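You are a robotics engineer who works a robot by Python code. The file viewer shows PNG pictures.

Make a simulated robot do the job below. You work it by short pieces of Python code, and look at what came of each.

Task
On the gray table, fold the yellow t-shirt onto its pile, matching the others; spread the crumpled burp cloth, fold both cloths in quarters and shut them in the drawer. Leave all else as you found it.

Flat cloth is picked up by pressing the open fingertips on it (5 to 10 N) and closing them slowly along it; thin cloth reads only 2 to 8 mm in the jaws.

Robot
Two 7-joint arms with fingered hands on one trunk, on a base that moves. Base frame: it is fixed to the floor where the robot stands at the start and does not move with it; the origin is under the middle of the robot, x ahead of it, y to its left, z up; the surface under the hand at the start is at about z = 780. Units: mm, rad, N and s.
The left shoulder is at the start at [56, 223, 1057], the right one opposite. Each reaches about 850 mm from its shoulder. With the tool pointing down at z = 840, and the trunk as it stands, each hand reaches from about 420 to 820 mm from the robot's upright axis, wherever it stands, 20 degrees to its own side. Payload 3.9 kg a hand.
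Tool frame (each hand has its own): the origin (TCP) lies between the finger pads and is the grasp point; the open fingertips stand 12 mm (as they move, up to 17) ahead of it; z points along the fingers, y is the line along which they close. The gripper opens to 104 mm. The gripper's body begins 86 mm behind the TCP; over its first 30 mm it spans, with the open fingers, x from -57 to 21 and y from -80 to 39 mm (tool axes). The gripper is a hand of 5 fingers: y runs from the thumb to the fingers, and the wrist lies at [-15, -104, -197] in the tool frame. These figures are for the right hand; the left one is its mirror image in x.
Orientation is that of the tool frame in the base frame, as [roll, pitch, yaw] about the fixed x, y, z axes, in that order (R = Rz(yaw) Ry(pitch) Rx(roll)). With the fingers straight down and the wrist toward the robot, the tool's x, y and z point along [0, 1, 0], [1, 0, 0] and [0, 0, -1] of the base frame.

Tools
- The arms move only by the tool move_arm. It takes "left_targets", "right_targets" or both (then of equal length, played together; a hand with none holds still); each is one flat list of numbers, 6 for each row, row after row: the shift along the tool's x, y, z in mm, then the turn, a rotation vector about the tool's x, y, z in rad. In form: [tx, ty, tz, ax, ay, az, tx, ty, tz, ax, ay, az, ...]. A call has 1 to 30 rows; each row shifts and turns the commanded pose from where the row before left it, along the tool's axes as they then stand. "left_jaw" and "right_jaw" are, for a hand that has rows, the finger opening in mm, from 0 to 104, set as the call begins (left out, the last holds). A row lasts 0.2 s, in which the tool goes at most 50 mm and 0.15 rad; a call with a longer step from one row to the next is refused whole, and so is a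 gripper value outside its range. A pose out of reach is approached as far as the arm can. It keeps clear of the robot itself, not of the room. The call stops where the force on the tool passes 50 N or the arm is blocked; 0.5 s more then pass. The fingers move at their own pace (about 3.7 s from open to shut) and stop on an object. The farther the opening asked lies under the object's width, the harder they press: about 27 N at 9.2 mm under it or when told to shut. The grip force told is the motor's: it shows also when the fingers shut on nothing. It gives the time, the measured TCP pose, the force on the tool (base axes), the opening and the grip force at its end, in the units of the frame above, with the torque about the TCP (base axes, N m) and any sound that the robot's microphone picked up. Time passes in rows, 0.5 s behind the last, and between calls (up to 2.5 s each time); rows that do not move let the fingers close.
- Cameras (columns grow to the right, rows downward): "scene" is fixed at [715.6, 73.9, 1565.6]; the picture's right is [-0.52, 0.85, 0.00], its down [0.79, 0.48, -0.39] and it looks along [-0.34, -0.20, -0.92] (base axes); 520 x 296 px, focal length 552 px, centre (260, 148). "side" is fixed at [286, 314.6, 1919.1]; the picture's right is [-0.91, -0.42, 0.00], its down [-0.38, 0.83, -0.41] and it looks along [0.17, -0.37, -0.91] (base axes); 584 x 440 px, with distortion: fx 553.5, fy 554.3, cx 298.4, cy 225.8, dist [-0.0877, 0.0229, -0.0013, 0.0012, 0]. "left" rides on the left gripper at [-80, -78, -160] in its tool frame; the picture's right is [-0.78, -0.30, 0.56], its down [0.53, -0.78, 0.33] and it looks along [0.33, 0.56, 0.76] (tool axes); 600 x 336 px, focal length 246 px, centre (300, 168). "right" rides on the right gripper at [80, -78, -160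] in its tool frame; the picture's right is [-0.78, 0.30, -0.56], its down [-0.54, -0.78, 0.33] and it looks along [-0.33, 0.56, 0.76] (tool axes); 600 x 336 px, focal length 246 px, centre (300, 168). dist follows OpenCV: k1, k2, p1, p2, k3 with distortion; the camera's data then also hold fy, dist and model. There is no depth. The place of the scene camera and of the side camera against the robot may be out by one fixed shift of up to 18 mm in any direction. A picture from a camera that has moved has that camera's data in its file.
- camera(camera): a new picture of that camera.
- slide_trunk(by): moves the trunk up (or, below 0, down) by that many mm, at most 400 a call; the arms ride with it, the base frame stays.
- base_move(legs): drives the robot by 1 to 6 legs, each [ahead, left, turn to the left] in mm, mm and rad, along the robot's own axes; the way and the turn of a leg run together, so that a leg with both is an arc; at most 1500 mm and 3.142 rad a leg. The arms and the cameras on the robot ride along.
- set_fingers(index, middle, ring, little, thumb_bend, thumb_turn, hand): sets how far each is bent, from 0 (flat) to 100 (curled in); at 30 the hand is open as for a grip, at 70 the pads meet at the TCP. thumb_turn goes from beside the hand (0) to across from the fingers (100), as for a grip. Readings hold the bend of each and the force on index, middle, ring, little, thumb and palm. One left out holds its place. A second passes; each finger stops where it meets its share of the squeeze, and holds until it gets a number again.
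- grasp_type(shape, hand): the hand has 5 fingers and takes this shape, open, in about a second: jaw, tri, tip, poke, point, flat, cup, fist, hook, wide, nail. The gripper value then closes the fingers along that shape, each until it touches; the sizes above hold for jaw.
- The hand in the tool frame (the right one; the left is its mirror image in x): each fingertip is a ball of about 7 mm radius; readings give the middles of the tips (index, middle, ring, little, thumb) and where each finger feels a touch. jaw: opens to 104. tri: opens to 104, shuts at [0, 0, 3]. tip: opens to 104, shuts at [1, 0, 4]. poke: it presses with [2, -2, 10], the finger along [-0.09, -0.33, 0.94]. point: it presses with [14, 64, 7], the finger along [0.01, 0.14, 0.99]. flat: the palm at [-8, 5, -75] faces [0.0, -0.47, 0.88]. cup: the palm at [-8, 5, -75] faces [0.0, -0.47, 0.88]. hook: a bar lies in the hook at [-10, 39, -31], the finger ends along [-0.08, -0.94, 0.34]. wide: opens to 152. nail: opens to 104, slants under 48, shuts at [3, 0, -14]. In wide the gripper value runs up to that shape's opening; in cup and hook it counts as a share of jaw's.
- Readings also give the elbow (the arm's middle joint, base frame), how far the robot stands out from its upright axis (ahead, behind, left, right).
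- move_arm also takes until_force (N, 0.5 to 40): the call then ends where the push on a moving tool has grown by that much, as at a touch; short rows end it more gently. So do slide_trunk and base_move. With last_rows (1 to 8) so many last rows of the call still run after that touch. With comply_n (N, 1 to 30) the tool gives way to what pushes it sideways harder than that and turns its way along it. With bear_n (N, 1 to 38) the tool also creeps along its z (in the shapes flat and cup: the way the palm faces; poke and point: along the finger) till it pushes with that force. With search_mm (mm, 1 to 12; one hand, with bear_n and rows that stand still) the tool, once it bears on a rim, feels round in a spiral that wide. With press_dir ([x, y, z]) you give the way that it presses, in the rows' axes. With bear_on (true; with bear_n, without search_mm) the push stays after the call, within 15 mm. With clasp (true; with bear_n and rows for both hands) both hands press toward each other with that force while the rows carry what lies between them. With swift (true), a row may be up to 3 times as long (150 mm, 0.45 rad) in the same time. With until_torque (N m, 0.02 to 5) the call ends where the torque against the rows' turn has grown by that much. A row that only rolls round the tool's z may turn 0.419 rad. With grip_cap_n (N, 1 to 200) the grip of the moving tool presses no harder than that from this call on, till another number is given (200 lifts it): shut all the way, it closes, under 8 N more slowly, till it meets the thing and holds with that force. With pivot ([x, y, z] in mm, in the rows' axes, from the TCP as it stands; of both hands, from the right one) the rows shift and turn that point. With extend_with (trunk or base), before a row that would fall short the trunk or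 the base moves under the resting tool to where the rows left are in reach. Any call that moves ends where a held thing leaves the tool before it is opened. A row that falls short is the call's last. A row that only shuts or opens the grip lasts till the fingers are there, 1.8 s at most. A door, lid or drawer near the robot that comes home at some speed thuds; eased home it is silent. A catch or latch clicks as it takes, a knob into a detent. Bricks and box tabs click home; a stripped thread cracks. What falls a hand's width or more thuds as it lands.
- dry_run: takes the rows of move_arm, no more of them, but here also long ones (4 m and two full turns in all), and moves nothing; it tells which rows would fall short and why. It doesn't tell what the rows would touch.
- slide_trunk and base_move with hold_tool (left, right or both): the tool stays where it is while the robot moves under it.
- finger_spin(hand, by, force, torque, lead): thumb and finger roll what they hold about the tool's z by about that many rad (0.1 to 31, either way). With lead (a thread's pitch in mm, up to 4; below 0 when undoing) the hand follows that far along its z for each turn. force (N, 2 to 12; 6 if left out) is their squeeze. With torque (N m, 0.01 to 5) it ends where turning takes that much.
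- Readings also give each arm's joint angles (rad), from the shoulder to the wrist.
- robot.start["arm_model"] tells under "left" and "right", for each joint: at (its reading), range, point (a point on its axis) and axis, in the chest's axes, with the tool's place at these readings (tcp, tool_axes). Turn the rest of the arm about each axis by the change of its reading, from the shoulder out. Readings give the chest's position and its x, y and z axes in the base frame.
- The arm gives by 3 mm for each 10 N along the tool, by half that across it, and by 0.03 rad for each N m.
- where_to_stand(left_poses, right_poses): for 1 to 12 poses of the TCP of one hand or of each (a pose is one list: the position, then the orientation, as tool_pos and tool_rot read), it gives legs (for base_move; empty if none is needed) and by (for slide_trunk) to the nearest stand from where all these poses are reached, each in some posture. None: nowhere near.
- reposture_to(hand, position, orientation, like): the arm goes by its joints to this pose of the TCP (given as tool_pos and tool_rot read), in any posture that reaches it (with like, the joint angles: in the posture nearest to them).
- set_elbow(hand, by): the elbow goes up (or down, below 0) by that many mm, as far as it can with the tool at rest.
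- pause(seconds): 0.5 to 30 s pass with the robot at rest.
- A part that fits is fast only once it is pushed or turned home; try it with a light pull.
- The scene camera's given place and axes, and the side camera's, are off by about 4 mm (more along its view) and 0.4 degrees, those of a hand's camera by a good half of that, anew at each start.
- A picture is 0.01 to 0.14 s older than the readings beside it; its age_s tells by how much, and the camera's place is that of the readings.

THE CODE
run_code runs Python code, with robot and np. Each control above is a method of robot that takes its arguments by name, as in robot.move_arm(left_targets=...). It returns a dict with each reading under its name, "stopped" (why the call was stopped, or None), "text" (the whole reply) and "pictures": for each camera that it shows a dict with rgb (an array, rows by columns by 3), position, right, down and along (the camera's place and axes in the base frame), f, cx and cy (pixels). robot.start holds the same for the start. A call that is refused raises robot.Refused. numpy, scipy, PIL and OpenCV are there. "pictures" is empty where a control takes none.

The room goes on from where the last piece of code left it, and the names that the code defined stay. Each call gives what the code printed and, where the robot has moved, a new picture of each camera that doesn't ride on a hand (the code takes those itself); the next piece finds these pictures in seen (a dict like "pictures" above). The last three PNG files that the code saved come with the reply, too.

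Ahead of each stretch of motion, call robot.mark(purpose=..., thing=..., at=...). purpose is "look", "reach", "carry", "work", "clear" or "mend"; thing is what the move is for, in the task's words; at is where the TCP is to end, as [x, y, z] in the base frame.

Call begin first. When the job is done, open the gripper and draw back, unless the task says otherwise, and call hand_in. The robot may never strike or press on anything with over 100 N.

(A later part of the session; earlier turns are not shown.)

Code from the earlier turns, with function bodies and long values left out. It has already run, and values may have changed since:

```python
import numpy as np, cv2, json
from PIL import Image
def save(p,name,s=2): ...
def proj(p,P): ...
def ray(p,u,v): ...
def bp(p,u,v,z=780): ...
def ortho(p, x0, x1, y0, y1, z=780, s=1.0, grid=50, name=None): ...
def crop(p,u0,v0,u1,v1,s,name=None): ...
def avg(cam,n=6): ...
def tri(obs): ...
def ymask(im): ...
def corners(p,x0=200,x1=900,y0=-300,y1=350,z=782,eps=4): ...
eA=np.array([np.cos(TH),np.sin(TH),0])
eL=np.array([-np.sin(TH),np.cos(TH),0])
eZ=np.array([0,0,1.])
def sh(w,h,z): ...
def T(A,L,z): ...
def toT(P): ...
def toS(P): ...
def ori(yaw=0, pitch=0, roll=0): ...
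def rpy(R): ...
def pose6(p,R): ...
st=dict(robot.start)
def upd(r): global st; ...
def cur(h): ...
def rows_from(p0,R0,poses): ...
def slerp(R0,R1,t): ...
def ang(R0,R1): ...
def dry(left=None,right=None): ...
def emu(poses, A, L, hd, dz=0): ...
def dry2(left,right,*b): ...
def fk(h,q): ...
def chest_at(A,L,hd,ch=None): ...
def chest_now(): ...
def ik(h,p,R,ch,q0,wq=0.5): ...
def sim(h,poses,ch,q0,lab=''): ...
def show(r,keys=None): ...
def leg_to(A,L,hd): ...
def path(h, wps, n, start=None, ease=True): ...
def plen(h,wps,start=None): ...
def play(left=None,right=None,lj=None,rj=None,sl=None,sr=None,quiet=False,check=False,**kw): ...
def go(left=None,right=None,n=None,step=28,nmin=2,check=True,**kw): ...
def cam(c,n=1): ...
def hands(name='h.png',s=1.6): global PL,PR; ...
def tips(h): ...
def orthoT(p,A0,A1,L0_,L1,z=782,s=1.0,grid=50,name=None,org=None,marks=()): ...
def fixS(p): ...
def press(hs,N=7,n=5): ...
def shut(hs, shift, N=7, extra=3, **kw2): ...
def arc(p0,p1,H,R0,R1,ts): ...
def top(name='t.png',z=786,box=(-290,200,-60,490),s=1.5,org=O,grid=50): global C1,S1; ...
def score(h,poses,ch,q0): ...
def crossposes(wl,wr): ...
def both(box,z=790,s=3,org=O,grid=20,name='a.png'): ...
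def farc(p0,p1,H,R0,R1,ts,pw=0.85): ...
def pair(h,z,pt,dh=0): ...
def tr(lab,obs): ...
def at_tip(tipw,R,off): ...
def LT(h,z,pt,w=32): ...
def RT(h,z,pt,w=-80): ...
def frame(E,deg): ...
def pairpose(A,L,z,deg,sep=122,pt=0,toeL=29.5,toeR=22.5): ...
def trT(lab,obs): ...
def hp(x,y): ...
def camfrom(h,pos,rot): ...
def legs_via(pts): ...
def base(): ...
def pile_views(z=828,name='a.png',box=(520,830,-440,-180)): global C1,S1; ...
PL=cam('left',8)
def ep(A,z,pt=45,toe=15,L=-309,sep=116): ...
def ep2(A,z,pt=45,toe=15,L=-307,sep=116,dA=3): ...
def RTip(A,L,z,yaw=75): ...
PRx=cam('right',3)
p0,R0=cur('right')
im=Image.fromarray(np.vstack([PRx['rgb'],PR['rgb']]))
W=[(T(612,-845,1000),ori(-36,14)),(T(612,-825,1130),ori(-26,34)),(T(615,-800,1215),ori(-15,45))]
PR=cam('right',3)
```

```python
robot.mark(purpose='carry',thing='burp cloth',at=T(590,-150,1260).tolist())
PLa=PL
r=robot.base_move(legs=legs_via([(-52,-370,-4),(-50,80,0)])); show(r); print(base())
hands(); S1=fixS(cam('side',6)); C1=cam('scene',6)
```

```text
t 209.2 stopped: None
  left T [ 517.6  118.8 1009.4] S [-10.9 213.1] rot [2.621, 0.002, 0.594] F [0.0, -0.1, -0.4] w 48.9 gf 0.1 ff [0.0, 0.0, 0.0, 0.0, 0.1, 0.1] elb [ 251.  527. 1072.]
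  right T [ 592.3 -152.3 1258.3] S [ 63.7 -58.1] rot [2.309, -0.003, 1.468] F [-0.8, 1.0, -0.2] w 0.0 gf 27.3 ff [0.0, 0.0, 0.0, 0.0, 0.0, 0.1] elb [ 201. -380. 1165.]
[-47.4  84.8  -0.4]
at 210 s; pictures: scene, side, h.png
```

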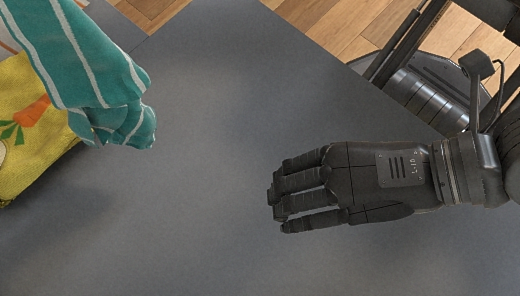

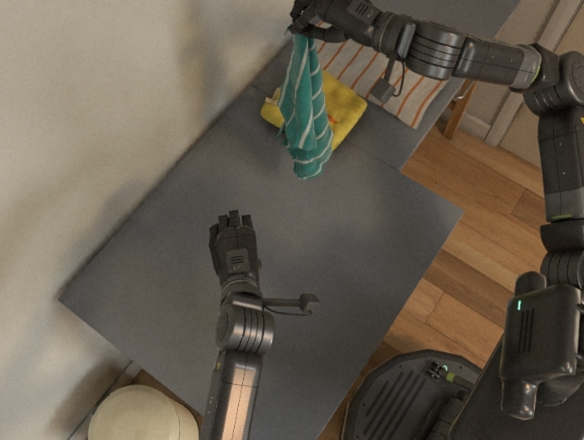

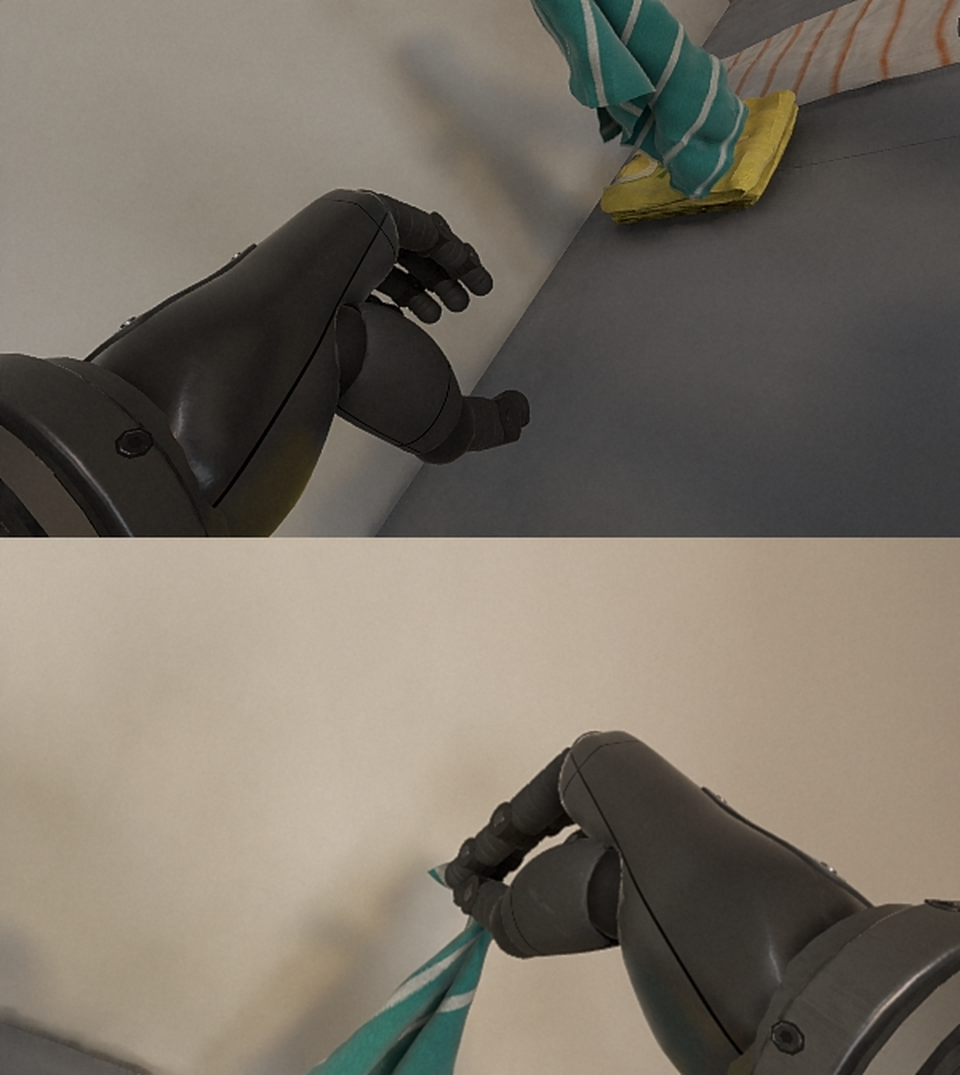

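```python
PL=cam('left',8); S1=fixS(cam('side',10)); C1=cam('scene',8)
crop(C1,0,0,180,170,6,'a.png'); crop(S1,260,20,360,190,6,'b.png'); crop(PL,320,0,490,140,7,'c.png')
```

```text
at 213 s; pictures: a.png, b.png, c.png
```

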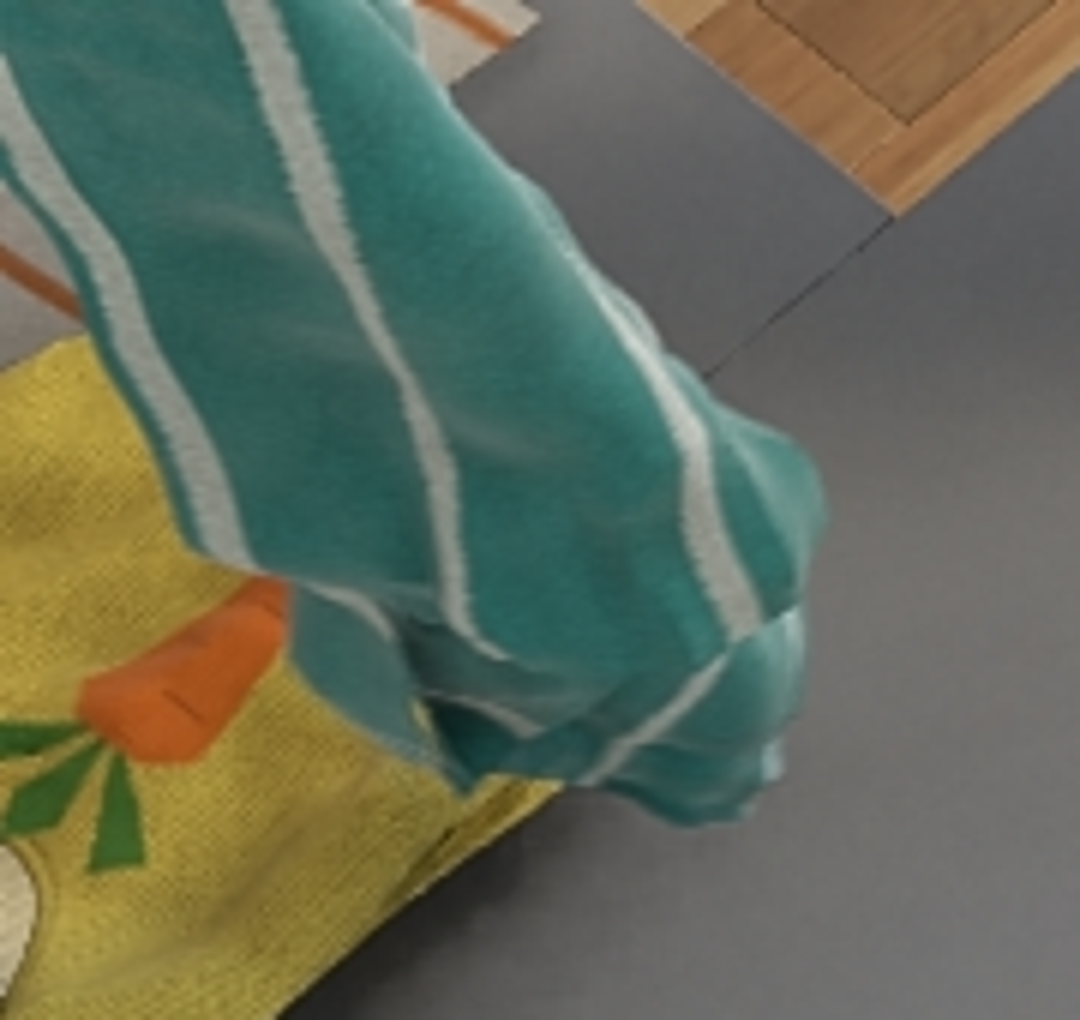

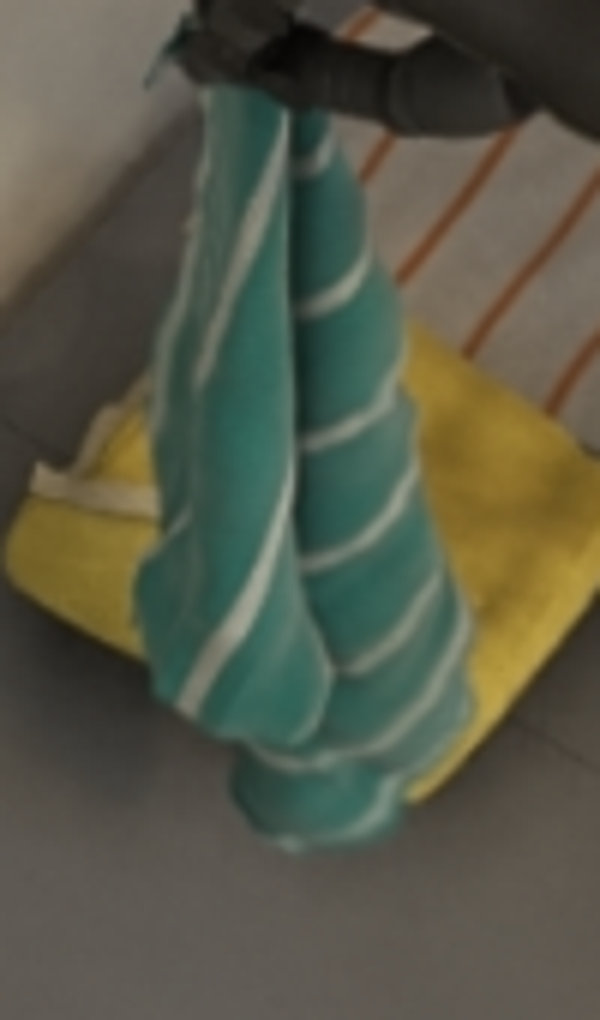

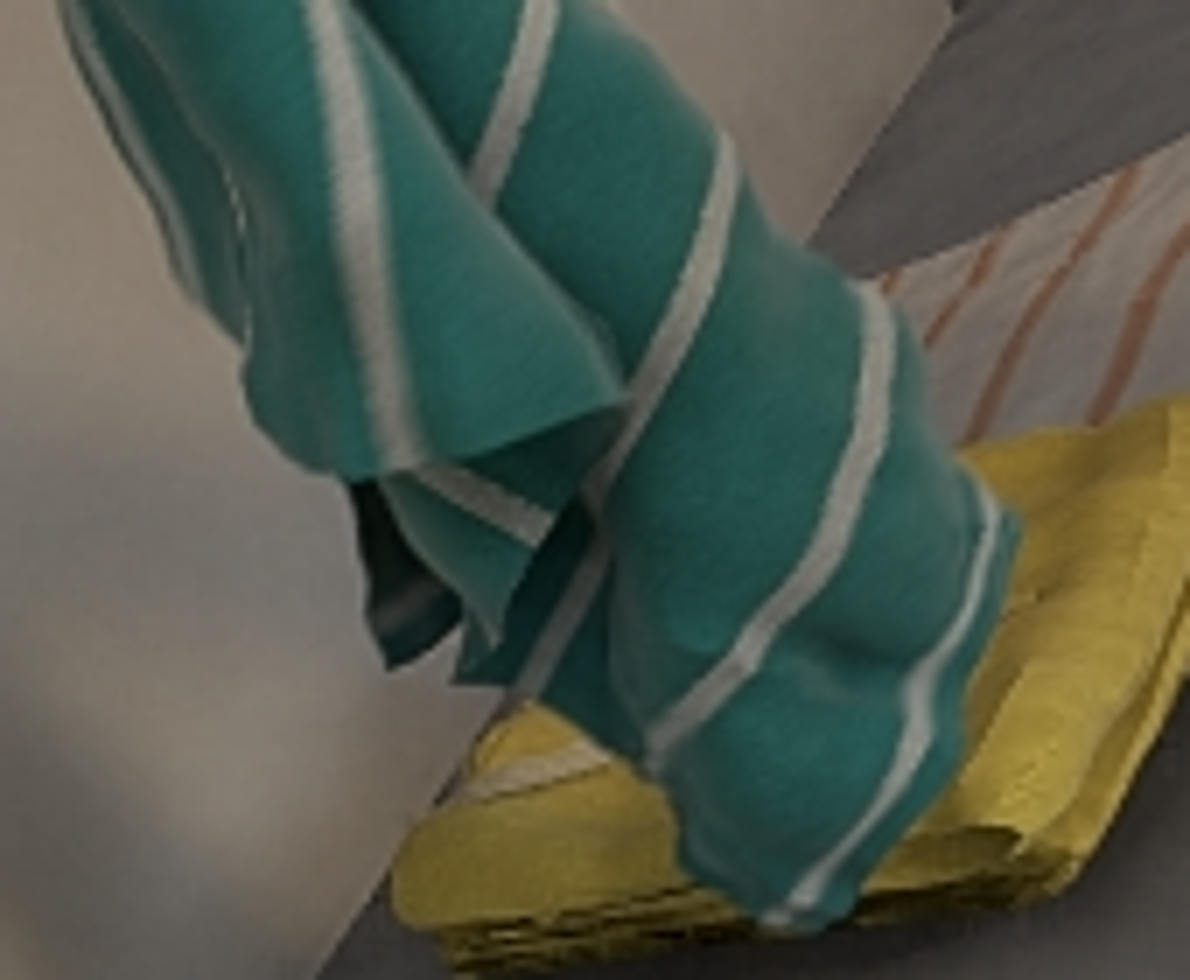

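```python
cB=trT('B',[(C1,195/6,548/6),(PL,320+190/7,297/7)])
trT('B stripe end',[(C1,235/6,562/6),(PL,320+200/7,300/7)])
trT('s2 end',[(C1,500/6,658/6),(PL,320+248/7,345/7)])
trT('s3 end',[(C1,745/6,635/6),(PL,320+400/7,465/7),(S1,260+188/6,20+710/6)])
trT('bottom',[(C1,772/6,775/6),(PL,320+775/7,920/7),(S1,260+290/6,20+848/6)])
print((proj(S1,cB)-[260,20])*6)
```

```text
B [ 638.2 -168.8 1046.8] [[0.2, 1.6], [0.5, -1.1]]
B stripe end [ 634. -164. 1045.] [[0.0, 0.1], [0.1, -0.1]]
s2 end [ 608.3 -127.4 1034.9] [[-0.5, -7.1], [-2.6, 5.4]]
s3 end [ 575.3 -108.  1009.6] [[-1.3, -1.9], [-3.0, 2.6], [1.6, 0.8]]
bottom [ 570.8 -151.   865.3] [[-0.8, 2.7], [3.7, -4.4], [-1.9, 1.5]]
[146.82979005 428.35902277]
at 213 s; pictures: none, as the robot has not moved
```

```python
def shake(az,el=0,hand='left'):
    z=np.cos(np.radians(el))*(np.cos(np.radians(az))*eA+np.sin(np.radians(az))*eL)+np.sin(np.radians(el))*eZ
    s=90 if hand=='left' else -90
    y=np.cos(np.radians(az+s))*eA+np.sin(np.radians(az+s))*eL
    return np.column_stack([np.cross(y,z),y,z])
robot.mark(purpose='reach',thing='burp cloth',at=T(480,-5,1024).tolist())
WL=[(T(505,105,1024),shake(-102))]; WR=[(T(540,-95,1240),ori(50,46)),(T(480,-45,1222),ori(100,44))]
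q=sim('left',path('left',WL,4),chest_now(),st['left_joint angles']); q=sim('right',path('right',WR,4),chest_now(),st['right_joint angles'])
r=go(left=WL,right=WR,step=24,lj=56)
r=robot.pause(seconds=0.8); upd(r)
PL=cam('left',5); S1=fixS(cam('side',6)); C1=cam('scene',5); save(PL,'a.png',2); save(C1,'b.png',2.2)
```

```text
l [ 516.  117. 1012.] q [ 1.74  0.81 -1.37  1.85  1.37 -0.6   0.55] err 0 0.00 elb [ 248.  529. 1062.] wr [ 412.  281. 1122.]
 l [ 511.  112. 1017.] q [ 1.58  0.83 -1.27  1.76  1.8  -0.5   0.52] err 0 0.00 elb [ 242.  533. 1027.] wr [ 440.  311. 1088.]
 l [ 507.  107. 1022.] q [ 1.36  0.81 -1.12  1.72  2.15 -0.41  0.55] err 0 0.00 elb [234. 530. 978.] wr [ 448.  322. 1035.]
 l [ 505.  105. 1024.] q [ 1.26  0.79 -1.06  1.73  2.28 -0.36  0.59] err 0 0.00 elb [229. 526. 955.] wr [ 444.  320. 1009.]
 r [ 575. -134. 1252.] q [ 2.2   0.95 -1.38  1.65  1.21 -0.79  0.61] err 0 0.00 elb [ 189. -396. 1151.] wr [ 377. -219. 1310.]
 r [ 537.  -93. 1239.] q [ 1.99  0.92 -1.15  1.45  2.11 -0.82 -0.34] err 0 0.00 elb [ 209. -391. 1118.] wr [ 418. -271. 1301.]
 r [ 498.  -60. 1227.] q [ 1.9   0.69 -0.97  1.08  2.5  -1.34 -0.82] err 0 0.00 elb [ 264. -336. 1109.] wr [ 495. -273. 1295.]
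 r [ 480.  -45. 1222.] q [ 1.91  0.54 -0.95  0.88  2.59 -1.6  -0.93] err 0 0.00 elb [ 288. -297. 1118.] wr [ 532. -251. 1291.]
t 218.6 stopped: None
  left T [ 504.4  106.1 1024.1] S [-24.1 200.4] rot [-2.366, 1.568, 1.95] F [0.4, -0.2, -0.5] w 54.1 gf 0.1 ff [0.0, 0.0, 0.1, 0.0, 0.0, 0.1] elb [228. 527. 951.]
  right T [ 479.7  -43.  1222.1] S [-48.9  51.3] rot [2.374, 0.002, 3.13] F [1.0, 0.3, 0.3] w 0.0 gf 26.9 ff [0.0, 0.0, 0.1, 0.0, 0.0, 0.1] elb [ 290. -293. 1110.]
   left joints allow a turn about the tool's z of [2.269, -2.443]
   right joints allow a turn about the tool's z of [3.142, -0.349]
at 220 s; pictures: scene, side, a.png, b.png
```

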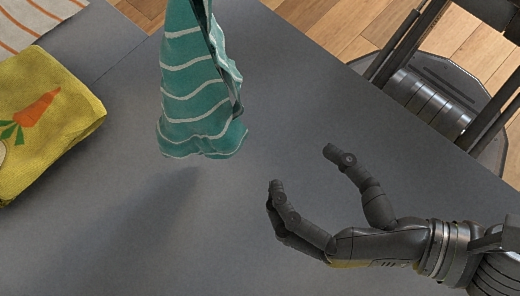

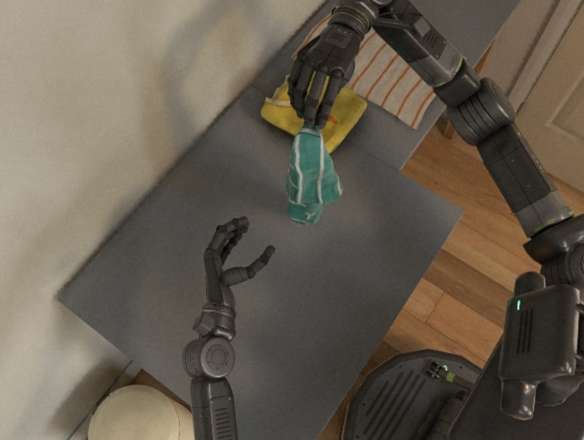

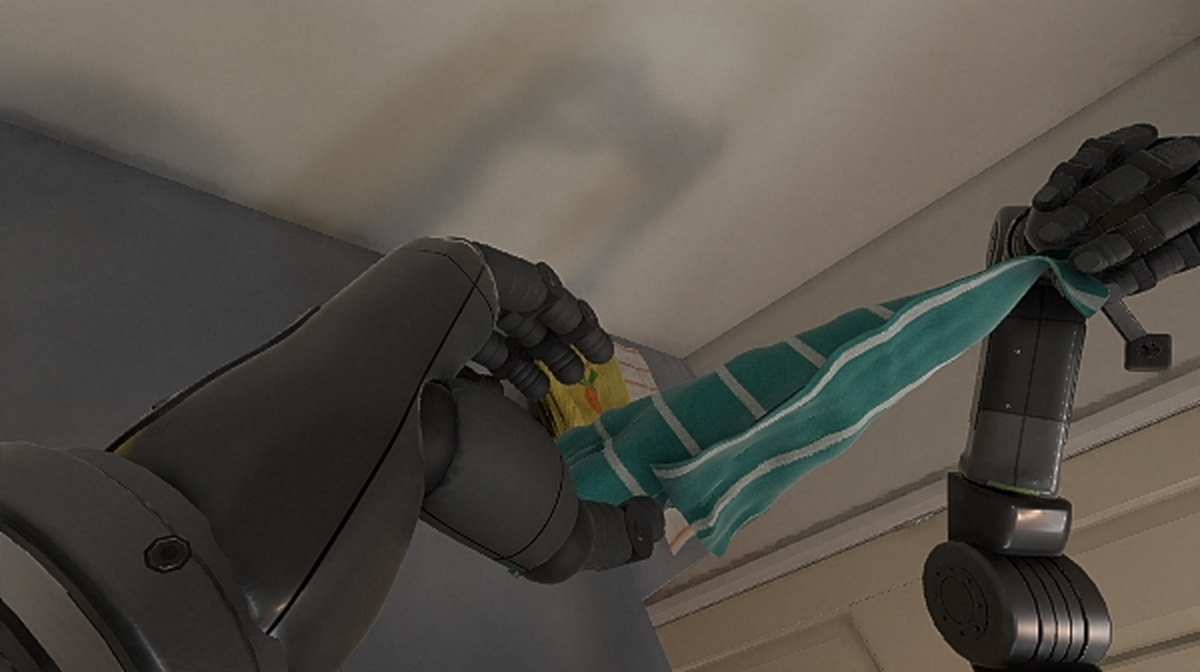

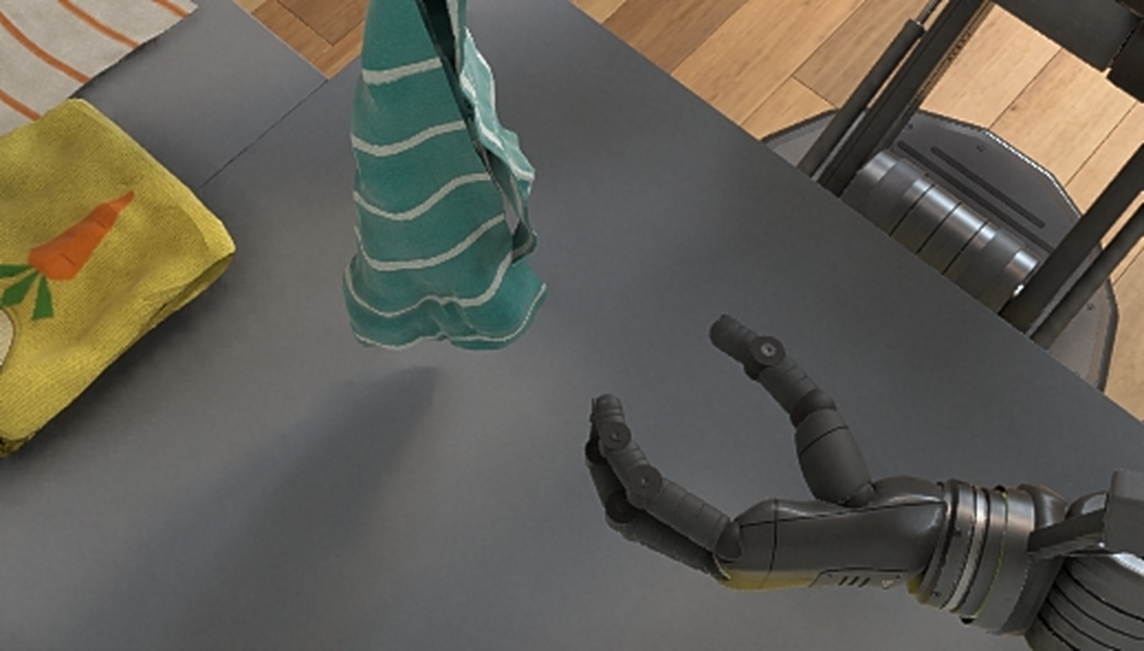

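```python
import inspect
print(cur('left'), cur('right'))
```

```text
(array([ 515.3,   12.4, 1024.1]), array([[-0.00103515,  0.92246017, -0.38609087],
       [ 0.00259767, -0.3860873 , -0.92245859],
       [-0.99999609, -0.00195782, -0.00199659]])) (array([ 463.8, -129.7, 1222.2]), array([[-0.99991271,  0.00628385,  0.01162227],
       [ 0.01259222,  0.71956235,  0.69431366],
       [-0.00399999,  0.69439941, -0.71957867]]))
at 220 s; pictures: none, as the robot has not moved
```

```python
PL=cam('left',3); C1=cam('scene',3); S1=cam('side',3); PR=cam('right',3)
print(type(PL), PL.keys())
save(PL,'a.png',2); save(C1,'b.png',2); save(S1,'c.png',2)
print(toT(PL['position']), toT(C1['position']), toT(S1['position']))
print(tips('left'))
```

```text
<class 'dict'> dict_keys(['position', 'right', 'down', 'along', 'f', 'cx', 'cy', 'age_s', 'rgb'])
[ 461.29638652  277.81665497 1104.3       ] [ 690.15000652  203.07027971 1565.6       ] [ 223.87960724  361.45135421 1919.1       ]
[[ 5.46110454e+02 -4.41166297e+00  1.03032446e+03]
 [ 5.46399340e+02 -4.92875034e+00  1.01302275e+03]
 [ 5.47436580e+02 -5.59927058e-01  9.97732965e+02]
 [ 5.54818729e+02  9.39729291e+00  9.80051120e+02]
 [ 4.80910926e+02  2.32130437e+01  1.02546369e+03]]
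at 220 s; pictures: a.png, b.png, c.png
```

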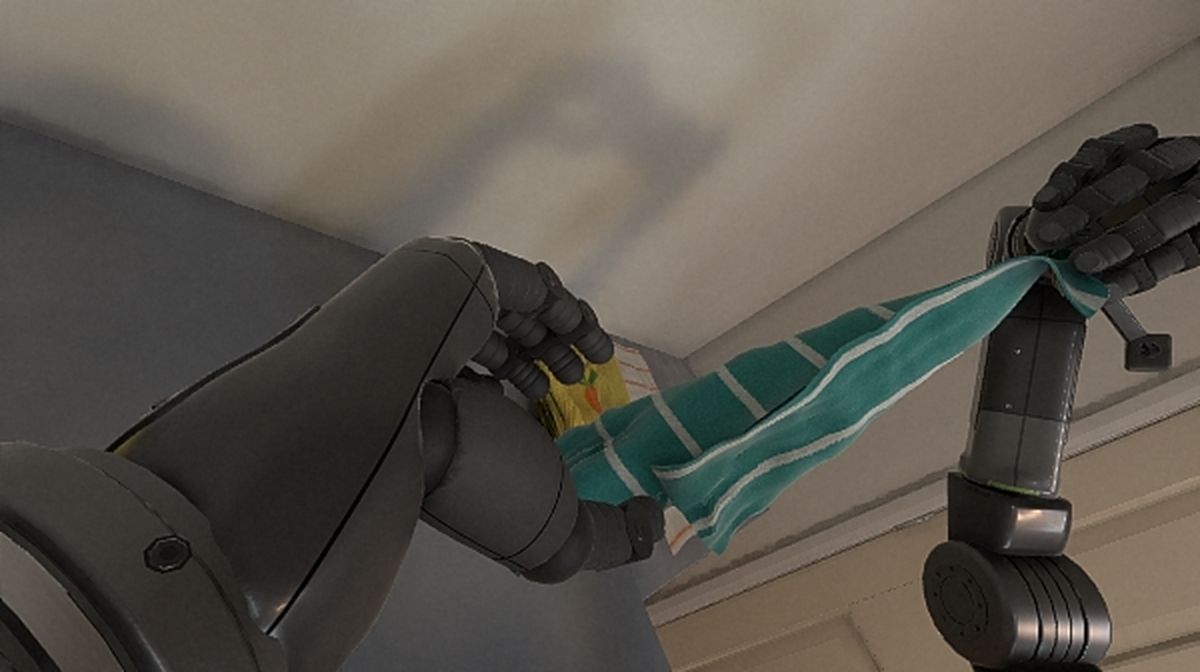

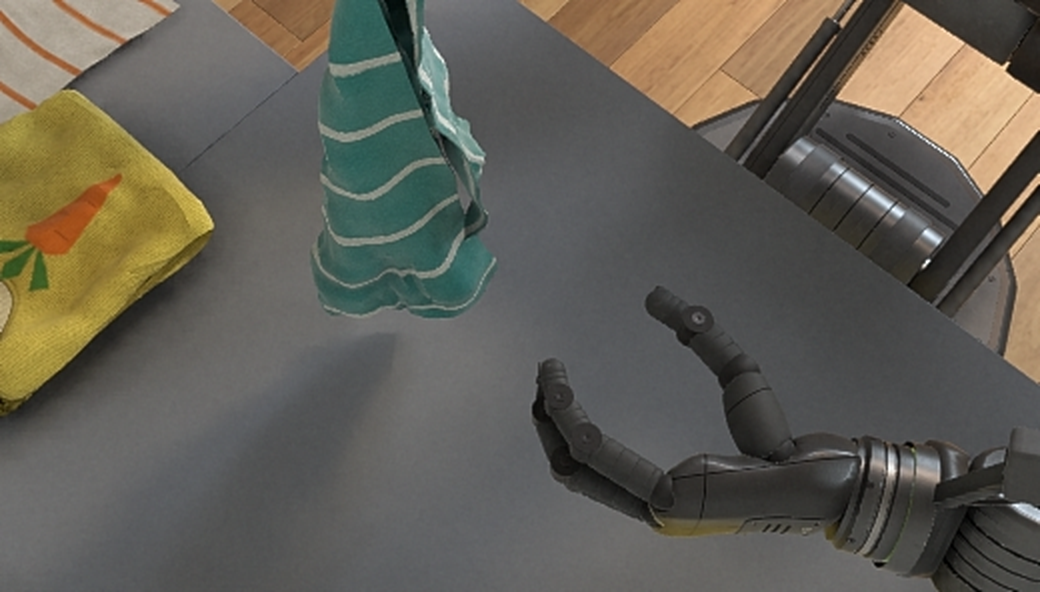

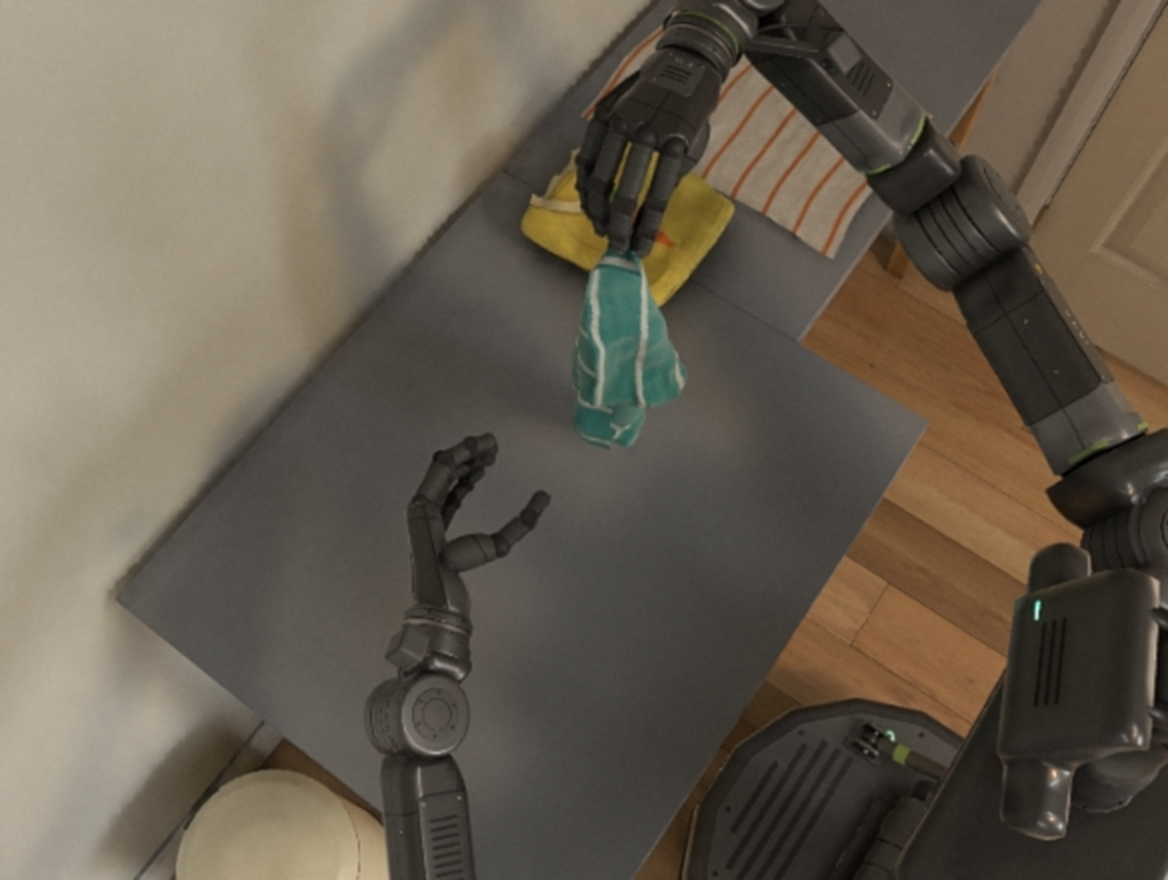

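```python
crop(PL,290,190,410,300,8,'a.png'); crop(C1,170,0,270,170,6,'b.png'); crop(S1,270,110,360,240,8,'c.png')
```

```text
at 220 s; pictures: a.png, b.png, c.png
```

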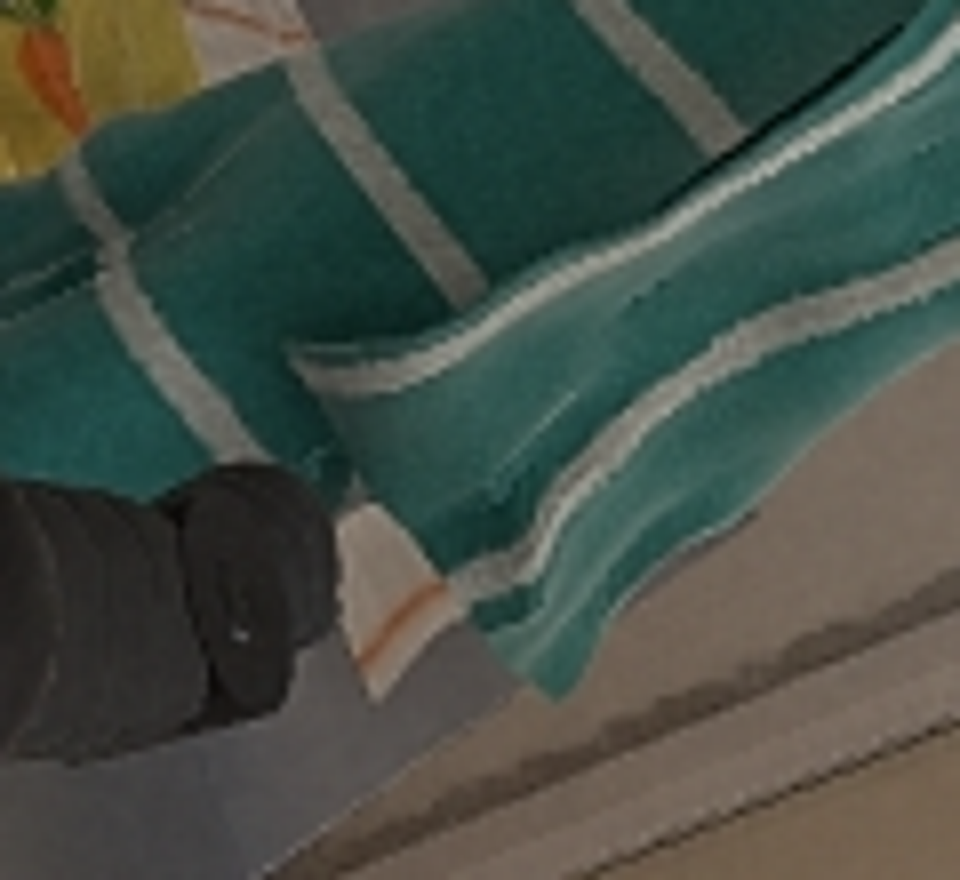

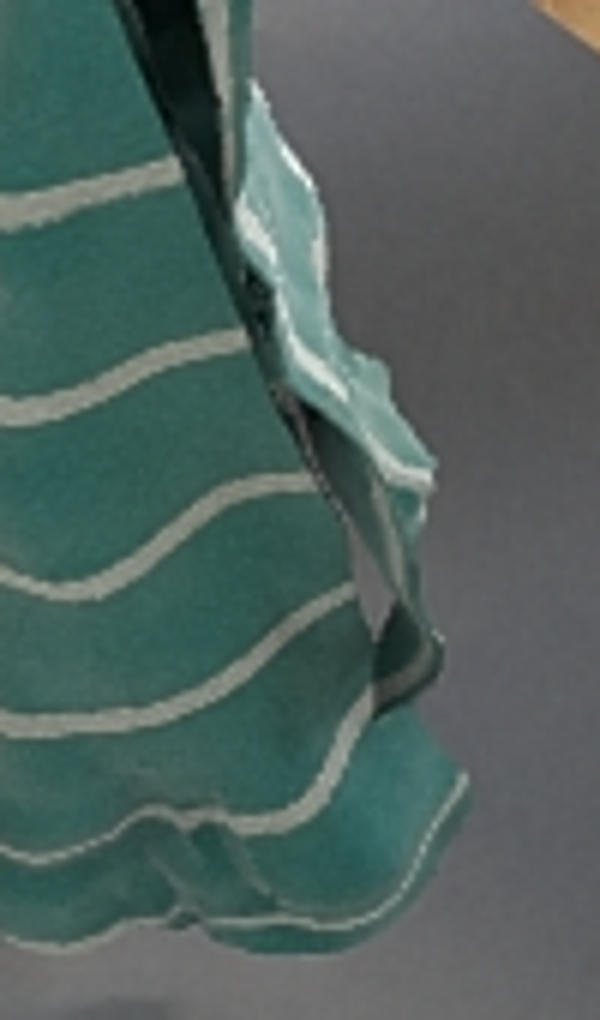

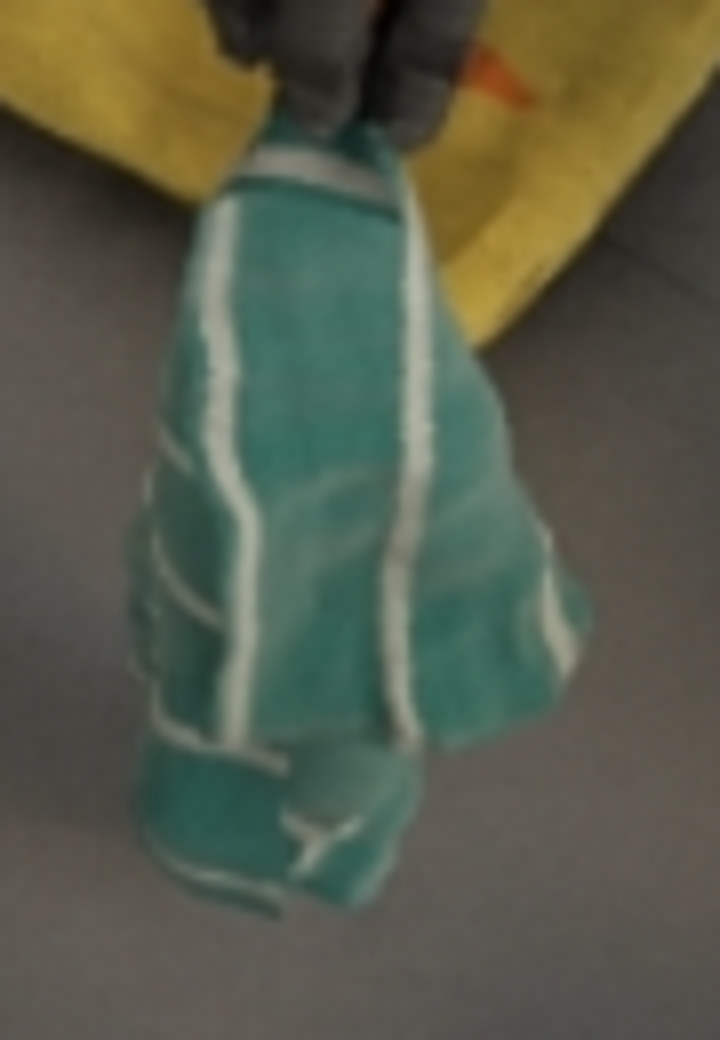

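```python
S1f=fixS(S1)
print(toT(S1f['position']), S1f['along'], S1['along'])
trT('B stripe end',[(PL,328.1,236.5),(S1f,299.4,203.5)])
trT('2nd stripe end',[(PL,346.3,263.5),(S1f,321,203.5)])
trT('B stripe end sc',[(PL,328.1,236.5),(C1,227.5,66.3)])
trT('2nd sc',[(PL,346.3,263.5),(C1,241.7,80)])
trT('B3',[(PL,328.1,236.5),(C1,227.5,66.3),(S1f,299.4,203.5)])
```

```text
[ 226.17250714  371.02959048 1919.1       ] [ 0.1703 -0.3727 -0.9122] [ 0.1703 -0.3727 -0.9122]
B stripe end [492.6 -11.4 984.6] [[0.0, 0.3], [-0.2, -0.1]]
2nd stripe end [458.  -35.6 981.7] [[-0.2, -1.4], [0.6, 0.6]]
B stripe end sc [475.4 -52.5 983. ] [[16.7, 10.4], [-7.0, 20.3]]
2nd sc [453.9 -39.4 981. ] [[1.8, 1.5], [-1.1, 2.1]]
B3 [482.2 -25.8 996.4] [[16.1, 3.1], [4.9, 31.7], [8.8, -5.7]]
at 220 s; pictures: none, as the robot has not moved
```

```python
def dense(pts,n=200):
    pts=np.array(pts,float); d=np.r_[0,np.cumsum(np.linalg.norm(np.diff(pts,axis=0),axis=1))]
    s=np.linspace(0,d[-1],n); return np.c_[np.interp(s,d,pts[:,0]),np.interp(s,d,pts[:,1])]
def curve(p1,c1,p2,c2,zs=np.arange(820,1240,1.0)):
    c2d=dense(c2); out=[]
    for (u,v) in c1:
        o=np.array(p1['position']); d=bp(p1,u,v,z=0)-o; d/=np.linalg.norm(d)
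        if d@np.array(p1['along'])<0: d=-d
        best=None
        for t in np.arange(150,600,1.0):
            P=o+d*t; uv=np.array(proj(p2,P)).ravel()[:2]
            e=np.min(np.linalg.norm(c2d-uv,axis=1))
            if best is None or e<best[0]: best=(e,P)
        out.append(np.r_[toT(best[1]),best[0]])
    return np.array(out)
l1=np.array([(305,372),(370,380),(420,365),(500,305),(600,258),(700,205),(800,145),(955,35)])/8+[290,190]
s1=np.array([(235,748),(240,650),(245,550),(240,510),(220,440),(218,350),(215,250),(228,200)])/8+[270,110]
l2=np.array([(450,588),(520,560),(560,495),(650,410),(740,340),(850,300),(955,260)])/8+[290,190]
s2=np.array([(408,748),(398,680),(397,590),(412,500),(418,400),(415,250),(400,170)])/8+[270,110]
np.set_printoptions(precision=1,suppress=True)
print(curve(PL,l1,S1f,s1)); print(curve(PL,l2,S1f,s2))
print(proj(C1,T(492.6,-11.4,984.6)), proj(C1,T(458,-35.6,982)))
# main body stripes
for nm,lc,sc in [('m1',[(590,5),(660,75),(730,140)],[(0,212),(90,190),(180,168)]),
                 ('m2',[(300,70),(350,150),(420,240),(470,300)],[(0,412),(80,398),(160,358),(245,340)]),
                 ('m3',[(75,170),(115,260),(130,330),(190,400),(250,460)],[(0,572),(80,592),(150,560),(230,495),(310,480)])]:
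    print(nm); print(curve(PL,np.array(lc)/8+[290,190],C1,np.array(sc)/6+[170,0]))
```

```text
[[ 493.1  -12.7  984.2    0. ]
 [ 487.1   -7.   995.4    1.1]
 [ 485.3   -3.1 1004.8    0.6]
 [ 487.7   -5.4 1019.     0.1]
 [ 486.9   -4.7 1035.3    0.1]
 [ 486.9   -5.1 1051.1    0.2]
 [ 487.9   -7.5 1066.5    0.1]
 [ 491.4  -12.3 1091.     0.1]]
[[ 456.5  -35.8  981.     1.7]
 [ 455.8  -30.5  995.4    0.2]
 [ 461.6  -34.6 1004.5    0.1]
 [ 466.8  -39.7 1022.     0.1]
 [ 470.1  -43.4 1038.7    0.1]
 [ 468.2  -41.5 1056.4    0. ]
 [ 466.6  -39.6 1072.6    0.1]]
[235.8 115.9] [240.6  85.7]
m1
[[ 536.2  -94.5 1035.3   45.2]
 [ 519.7 -102.1 1038.6   29.3]
 [ 503.9 -108.  1042.7   14.1]]
m2
[[ 552.4  -87.1  980.5   46.9]
 [ 536.1  -98.7  978.3   32.7]
 [ 515.7 -109.8  979.    15. ]
 [ 501.4 -115.3  980.8    3.1]]
m3
[[ 558.9  -86.6  926.6   42. ]
 [ 541.5 -100.9  919.5   28.2]
 [ 529.1 -112.4  910.3   19.7]
 [ 511.3 -121.5  912.1    5.4]
 [ 492.4  -95.8  931.     0.1]]
at 220 s; pictures: none, as the robot has not moved
```

```python
LC=[[(590,5),(660,75),(730,140)],[(300,70),(350,150),(420,240),(470,300)],[(75,170),(115,260),(130,330),(190,400),(250,460)]]
SC=[[(0,412),(80,398),(160,358),(245,340)],[(0,572),(80,592),(150,560),(230,495),(310,480)],[(0,718),(100,722),(200,690),(280,630),(355,588)],[(0,848),(50,858),(150,812),(260,825),(320,790),(370,690)]]
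for i,lc in enumerate(LC):
    for j,sc in enumerate(SC):
        c=curve(PL,np.array(lc)/8+[290,190],C1,np.array(sc)/6+[170,0])
        if c[:,3].mean()<6: print(i,j); print(c)
Rg=shake(-112)
Pg=T(476,-15,1004)
print(dry2([(Pg,Rg)],[cur('right')]))
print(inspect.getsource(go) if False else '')
```

```text
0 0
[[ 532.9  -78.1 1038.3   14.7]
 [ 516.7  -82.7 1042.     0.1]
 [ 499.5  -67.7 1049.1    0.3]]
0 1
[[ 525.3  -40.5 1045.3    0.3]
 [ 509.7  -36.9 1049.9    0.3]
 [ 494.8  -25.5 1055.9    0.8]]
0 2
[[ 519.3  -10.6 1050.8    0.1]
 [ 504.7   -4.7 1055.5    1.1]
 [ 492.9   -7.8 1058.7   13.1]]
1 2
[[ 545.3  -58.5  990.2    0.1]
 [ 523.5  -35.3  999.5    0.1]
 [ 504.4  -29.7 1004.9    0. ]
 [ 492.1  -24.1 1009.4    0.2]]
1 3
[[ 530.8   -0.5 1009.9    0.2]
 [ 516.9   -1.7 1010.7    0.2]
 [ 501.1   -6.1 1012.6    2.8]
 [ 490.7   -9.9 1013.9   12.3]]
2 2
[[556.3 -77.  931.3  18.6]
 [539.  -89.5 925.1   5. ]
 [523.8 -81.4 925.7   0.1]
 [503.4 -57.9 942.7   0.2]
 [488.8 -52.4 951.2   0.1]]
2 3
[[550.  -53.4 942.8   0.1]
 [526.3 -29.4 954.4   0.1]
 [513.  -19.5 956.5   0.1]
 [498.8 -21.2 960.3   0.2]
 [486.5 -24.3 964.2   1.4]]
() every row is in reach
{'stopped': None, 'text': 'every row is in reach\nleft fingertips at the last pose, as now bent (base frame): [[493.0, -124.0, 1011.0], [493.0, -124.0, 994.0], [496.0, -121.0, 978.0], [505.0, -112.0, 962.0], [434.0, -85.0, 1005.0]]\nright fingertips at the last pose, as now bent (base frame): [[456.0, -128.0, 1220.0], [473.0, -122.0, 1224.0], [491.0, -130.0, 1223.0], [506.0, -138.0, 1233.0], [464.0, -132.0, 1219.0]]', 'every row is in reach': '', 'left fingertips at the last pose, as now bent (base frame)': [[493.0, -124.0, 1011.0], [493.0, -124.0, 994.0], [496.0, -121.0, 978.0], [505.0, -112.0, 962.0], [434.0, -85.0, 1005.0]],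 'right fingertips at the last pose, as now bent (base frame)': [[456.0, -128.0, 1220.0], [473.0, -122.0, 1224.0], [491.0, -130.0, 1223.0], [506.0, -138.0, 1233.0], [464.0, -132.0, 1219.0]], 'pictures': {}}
at 220 s; pictures: scene, side
```

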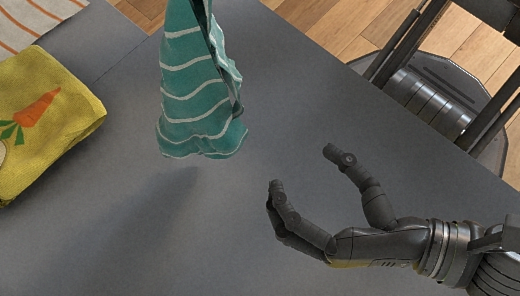

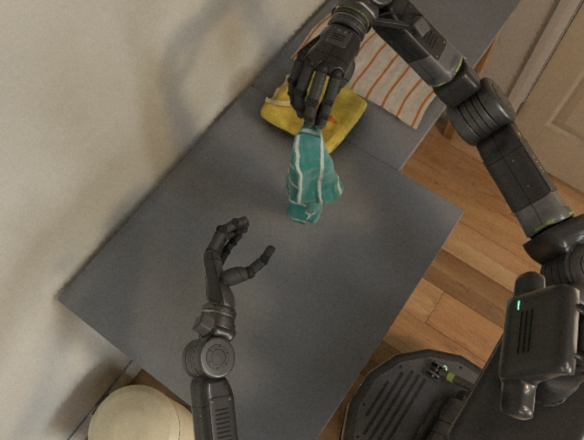

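```python
Rg=shake(-101)
Pg=T(481,-7,1005)
robot.mark(purpose='reach',thing='second corner of the crumpled burp cloth',at=list(map(float,Pg)))
r=go(left=[(T(488,35,1008),Rg),(Pg,Rg)],n=8,lj=36)
PL=cam('left',3); C1=cam('scene',3); S1=cam('side',3)
crop(PL,260,150,440,320,5,'a.png'); crop(C1,170,0,330,200,5,'b.png'); crop(S1,250,110,370,250,7,'c.png')
print(tips('left'))
```

```text
t 221.7 stopped: None
  left T [ 481.9   -7.5 1006. ] S [-46.6  86.8] rot [0.785, 1.563, -1.156] F [0.4, 0.0, -0.5] w 35.9 gf 0.1 ff [0.0, 0.0, 0.0, 0.1, 0.1, 0.0] elb [ 284.  479. 1022.]
  right T [ 479.6  -43.6 1222.1] S [-48.9  50.6] rot [2.372, 0.004, 3.129] F [0.9, 0.4, 0.1] w 0.0 gf 27.1 ff [0.0, 0.0, 0.0, 0.1, 0.0, 0.0] elb [ 289. -293. 1110.]
   left joints allow a turn about the tool's z of [0.175, -2.967]
[[ 493.6 -107.2 1012.5]
 [ 494.5 -108.2  995.5]
 [ 497.1 -104.8  979.3]
 [ 503.2  -94.6  962.6]
 [ 446.6  -88.6 1006.1]]
at 222 s; pictures: scene, side, a.png, b.png, c.png
```

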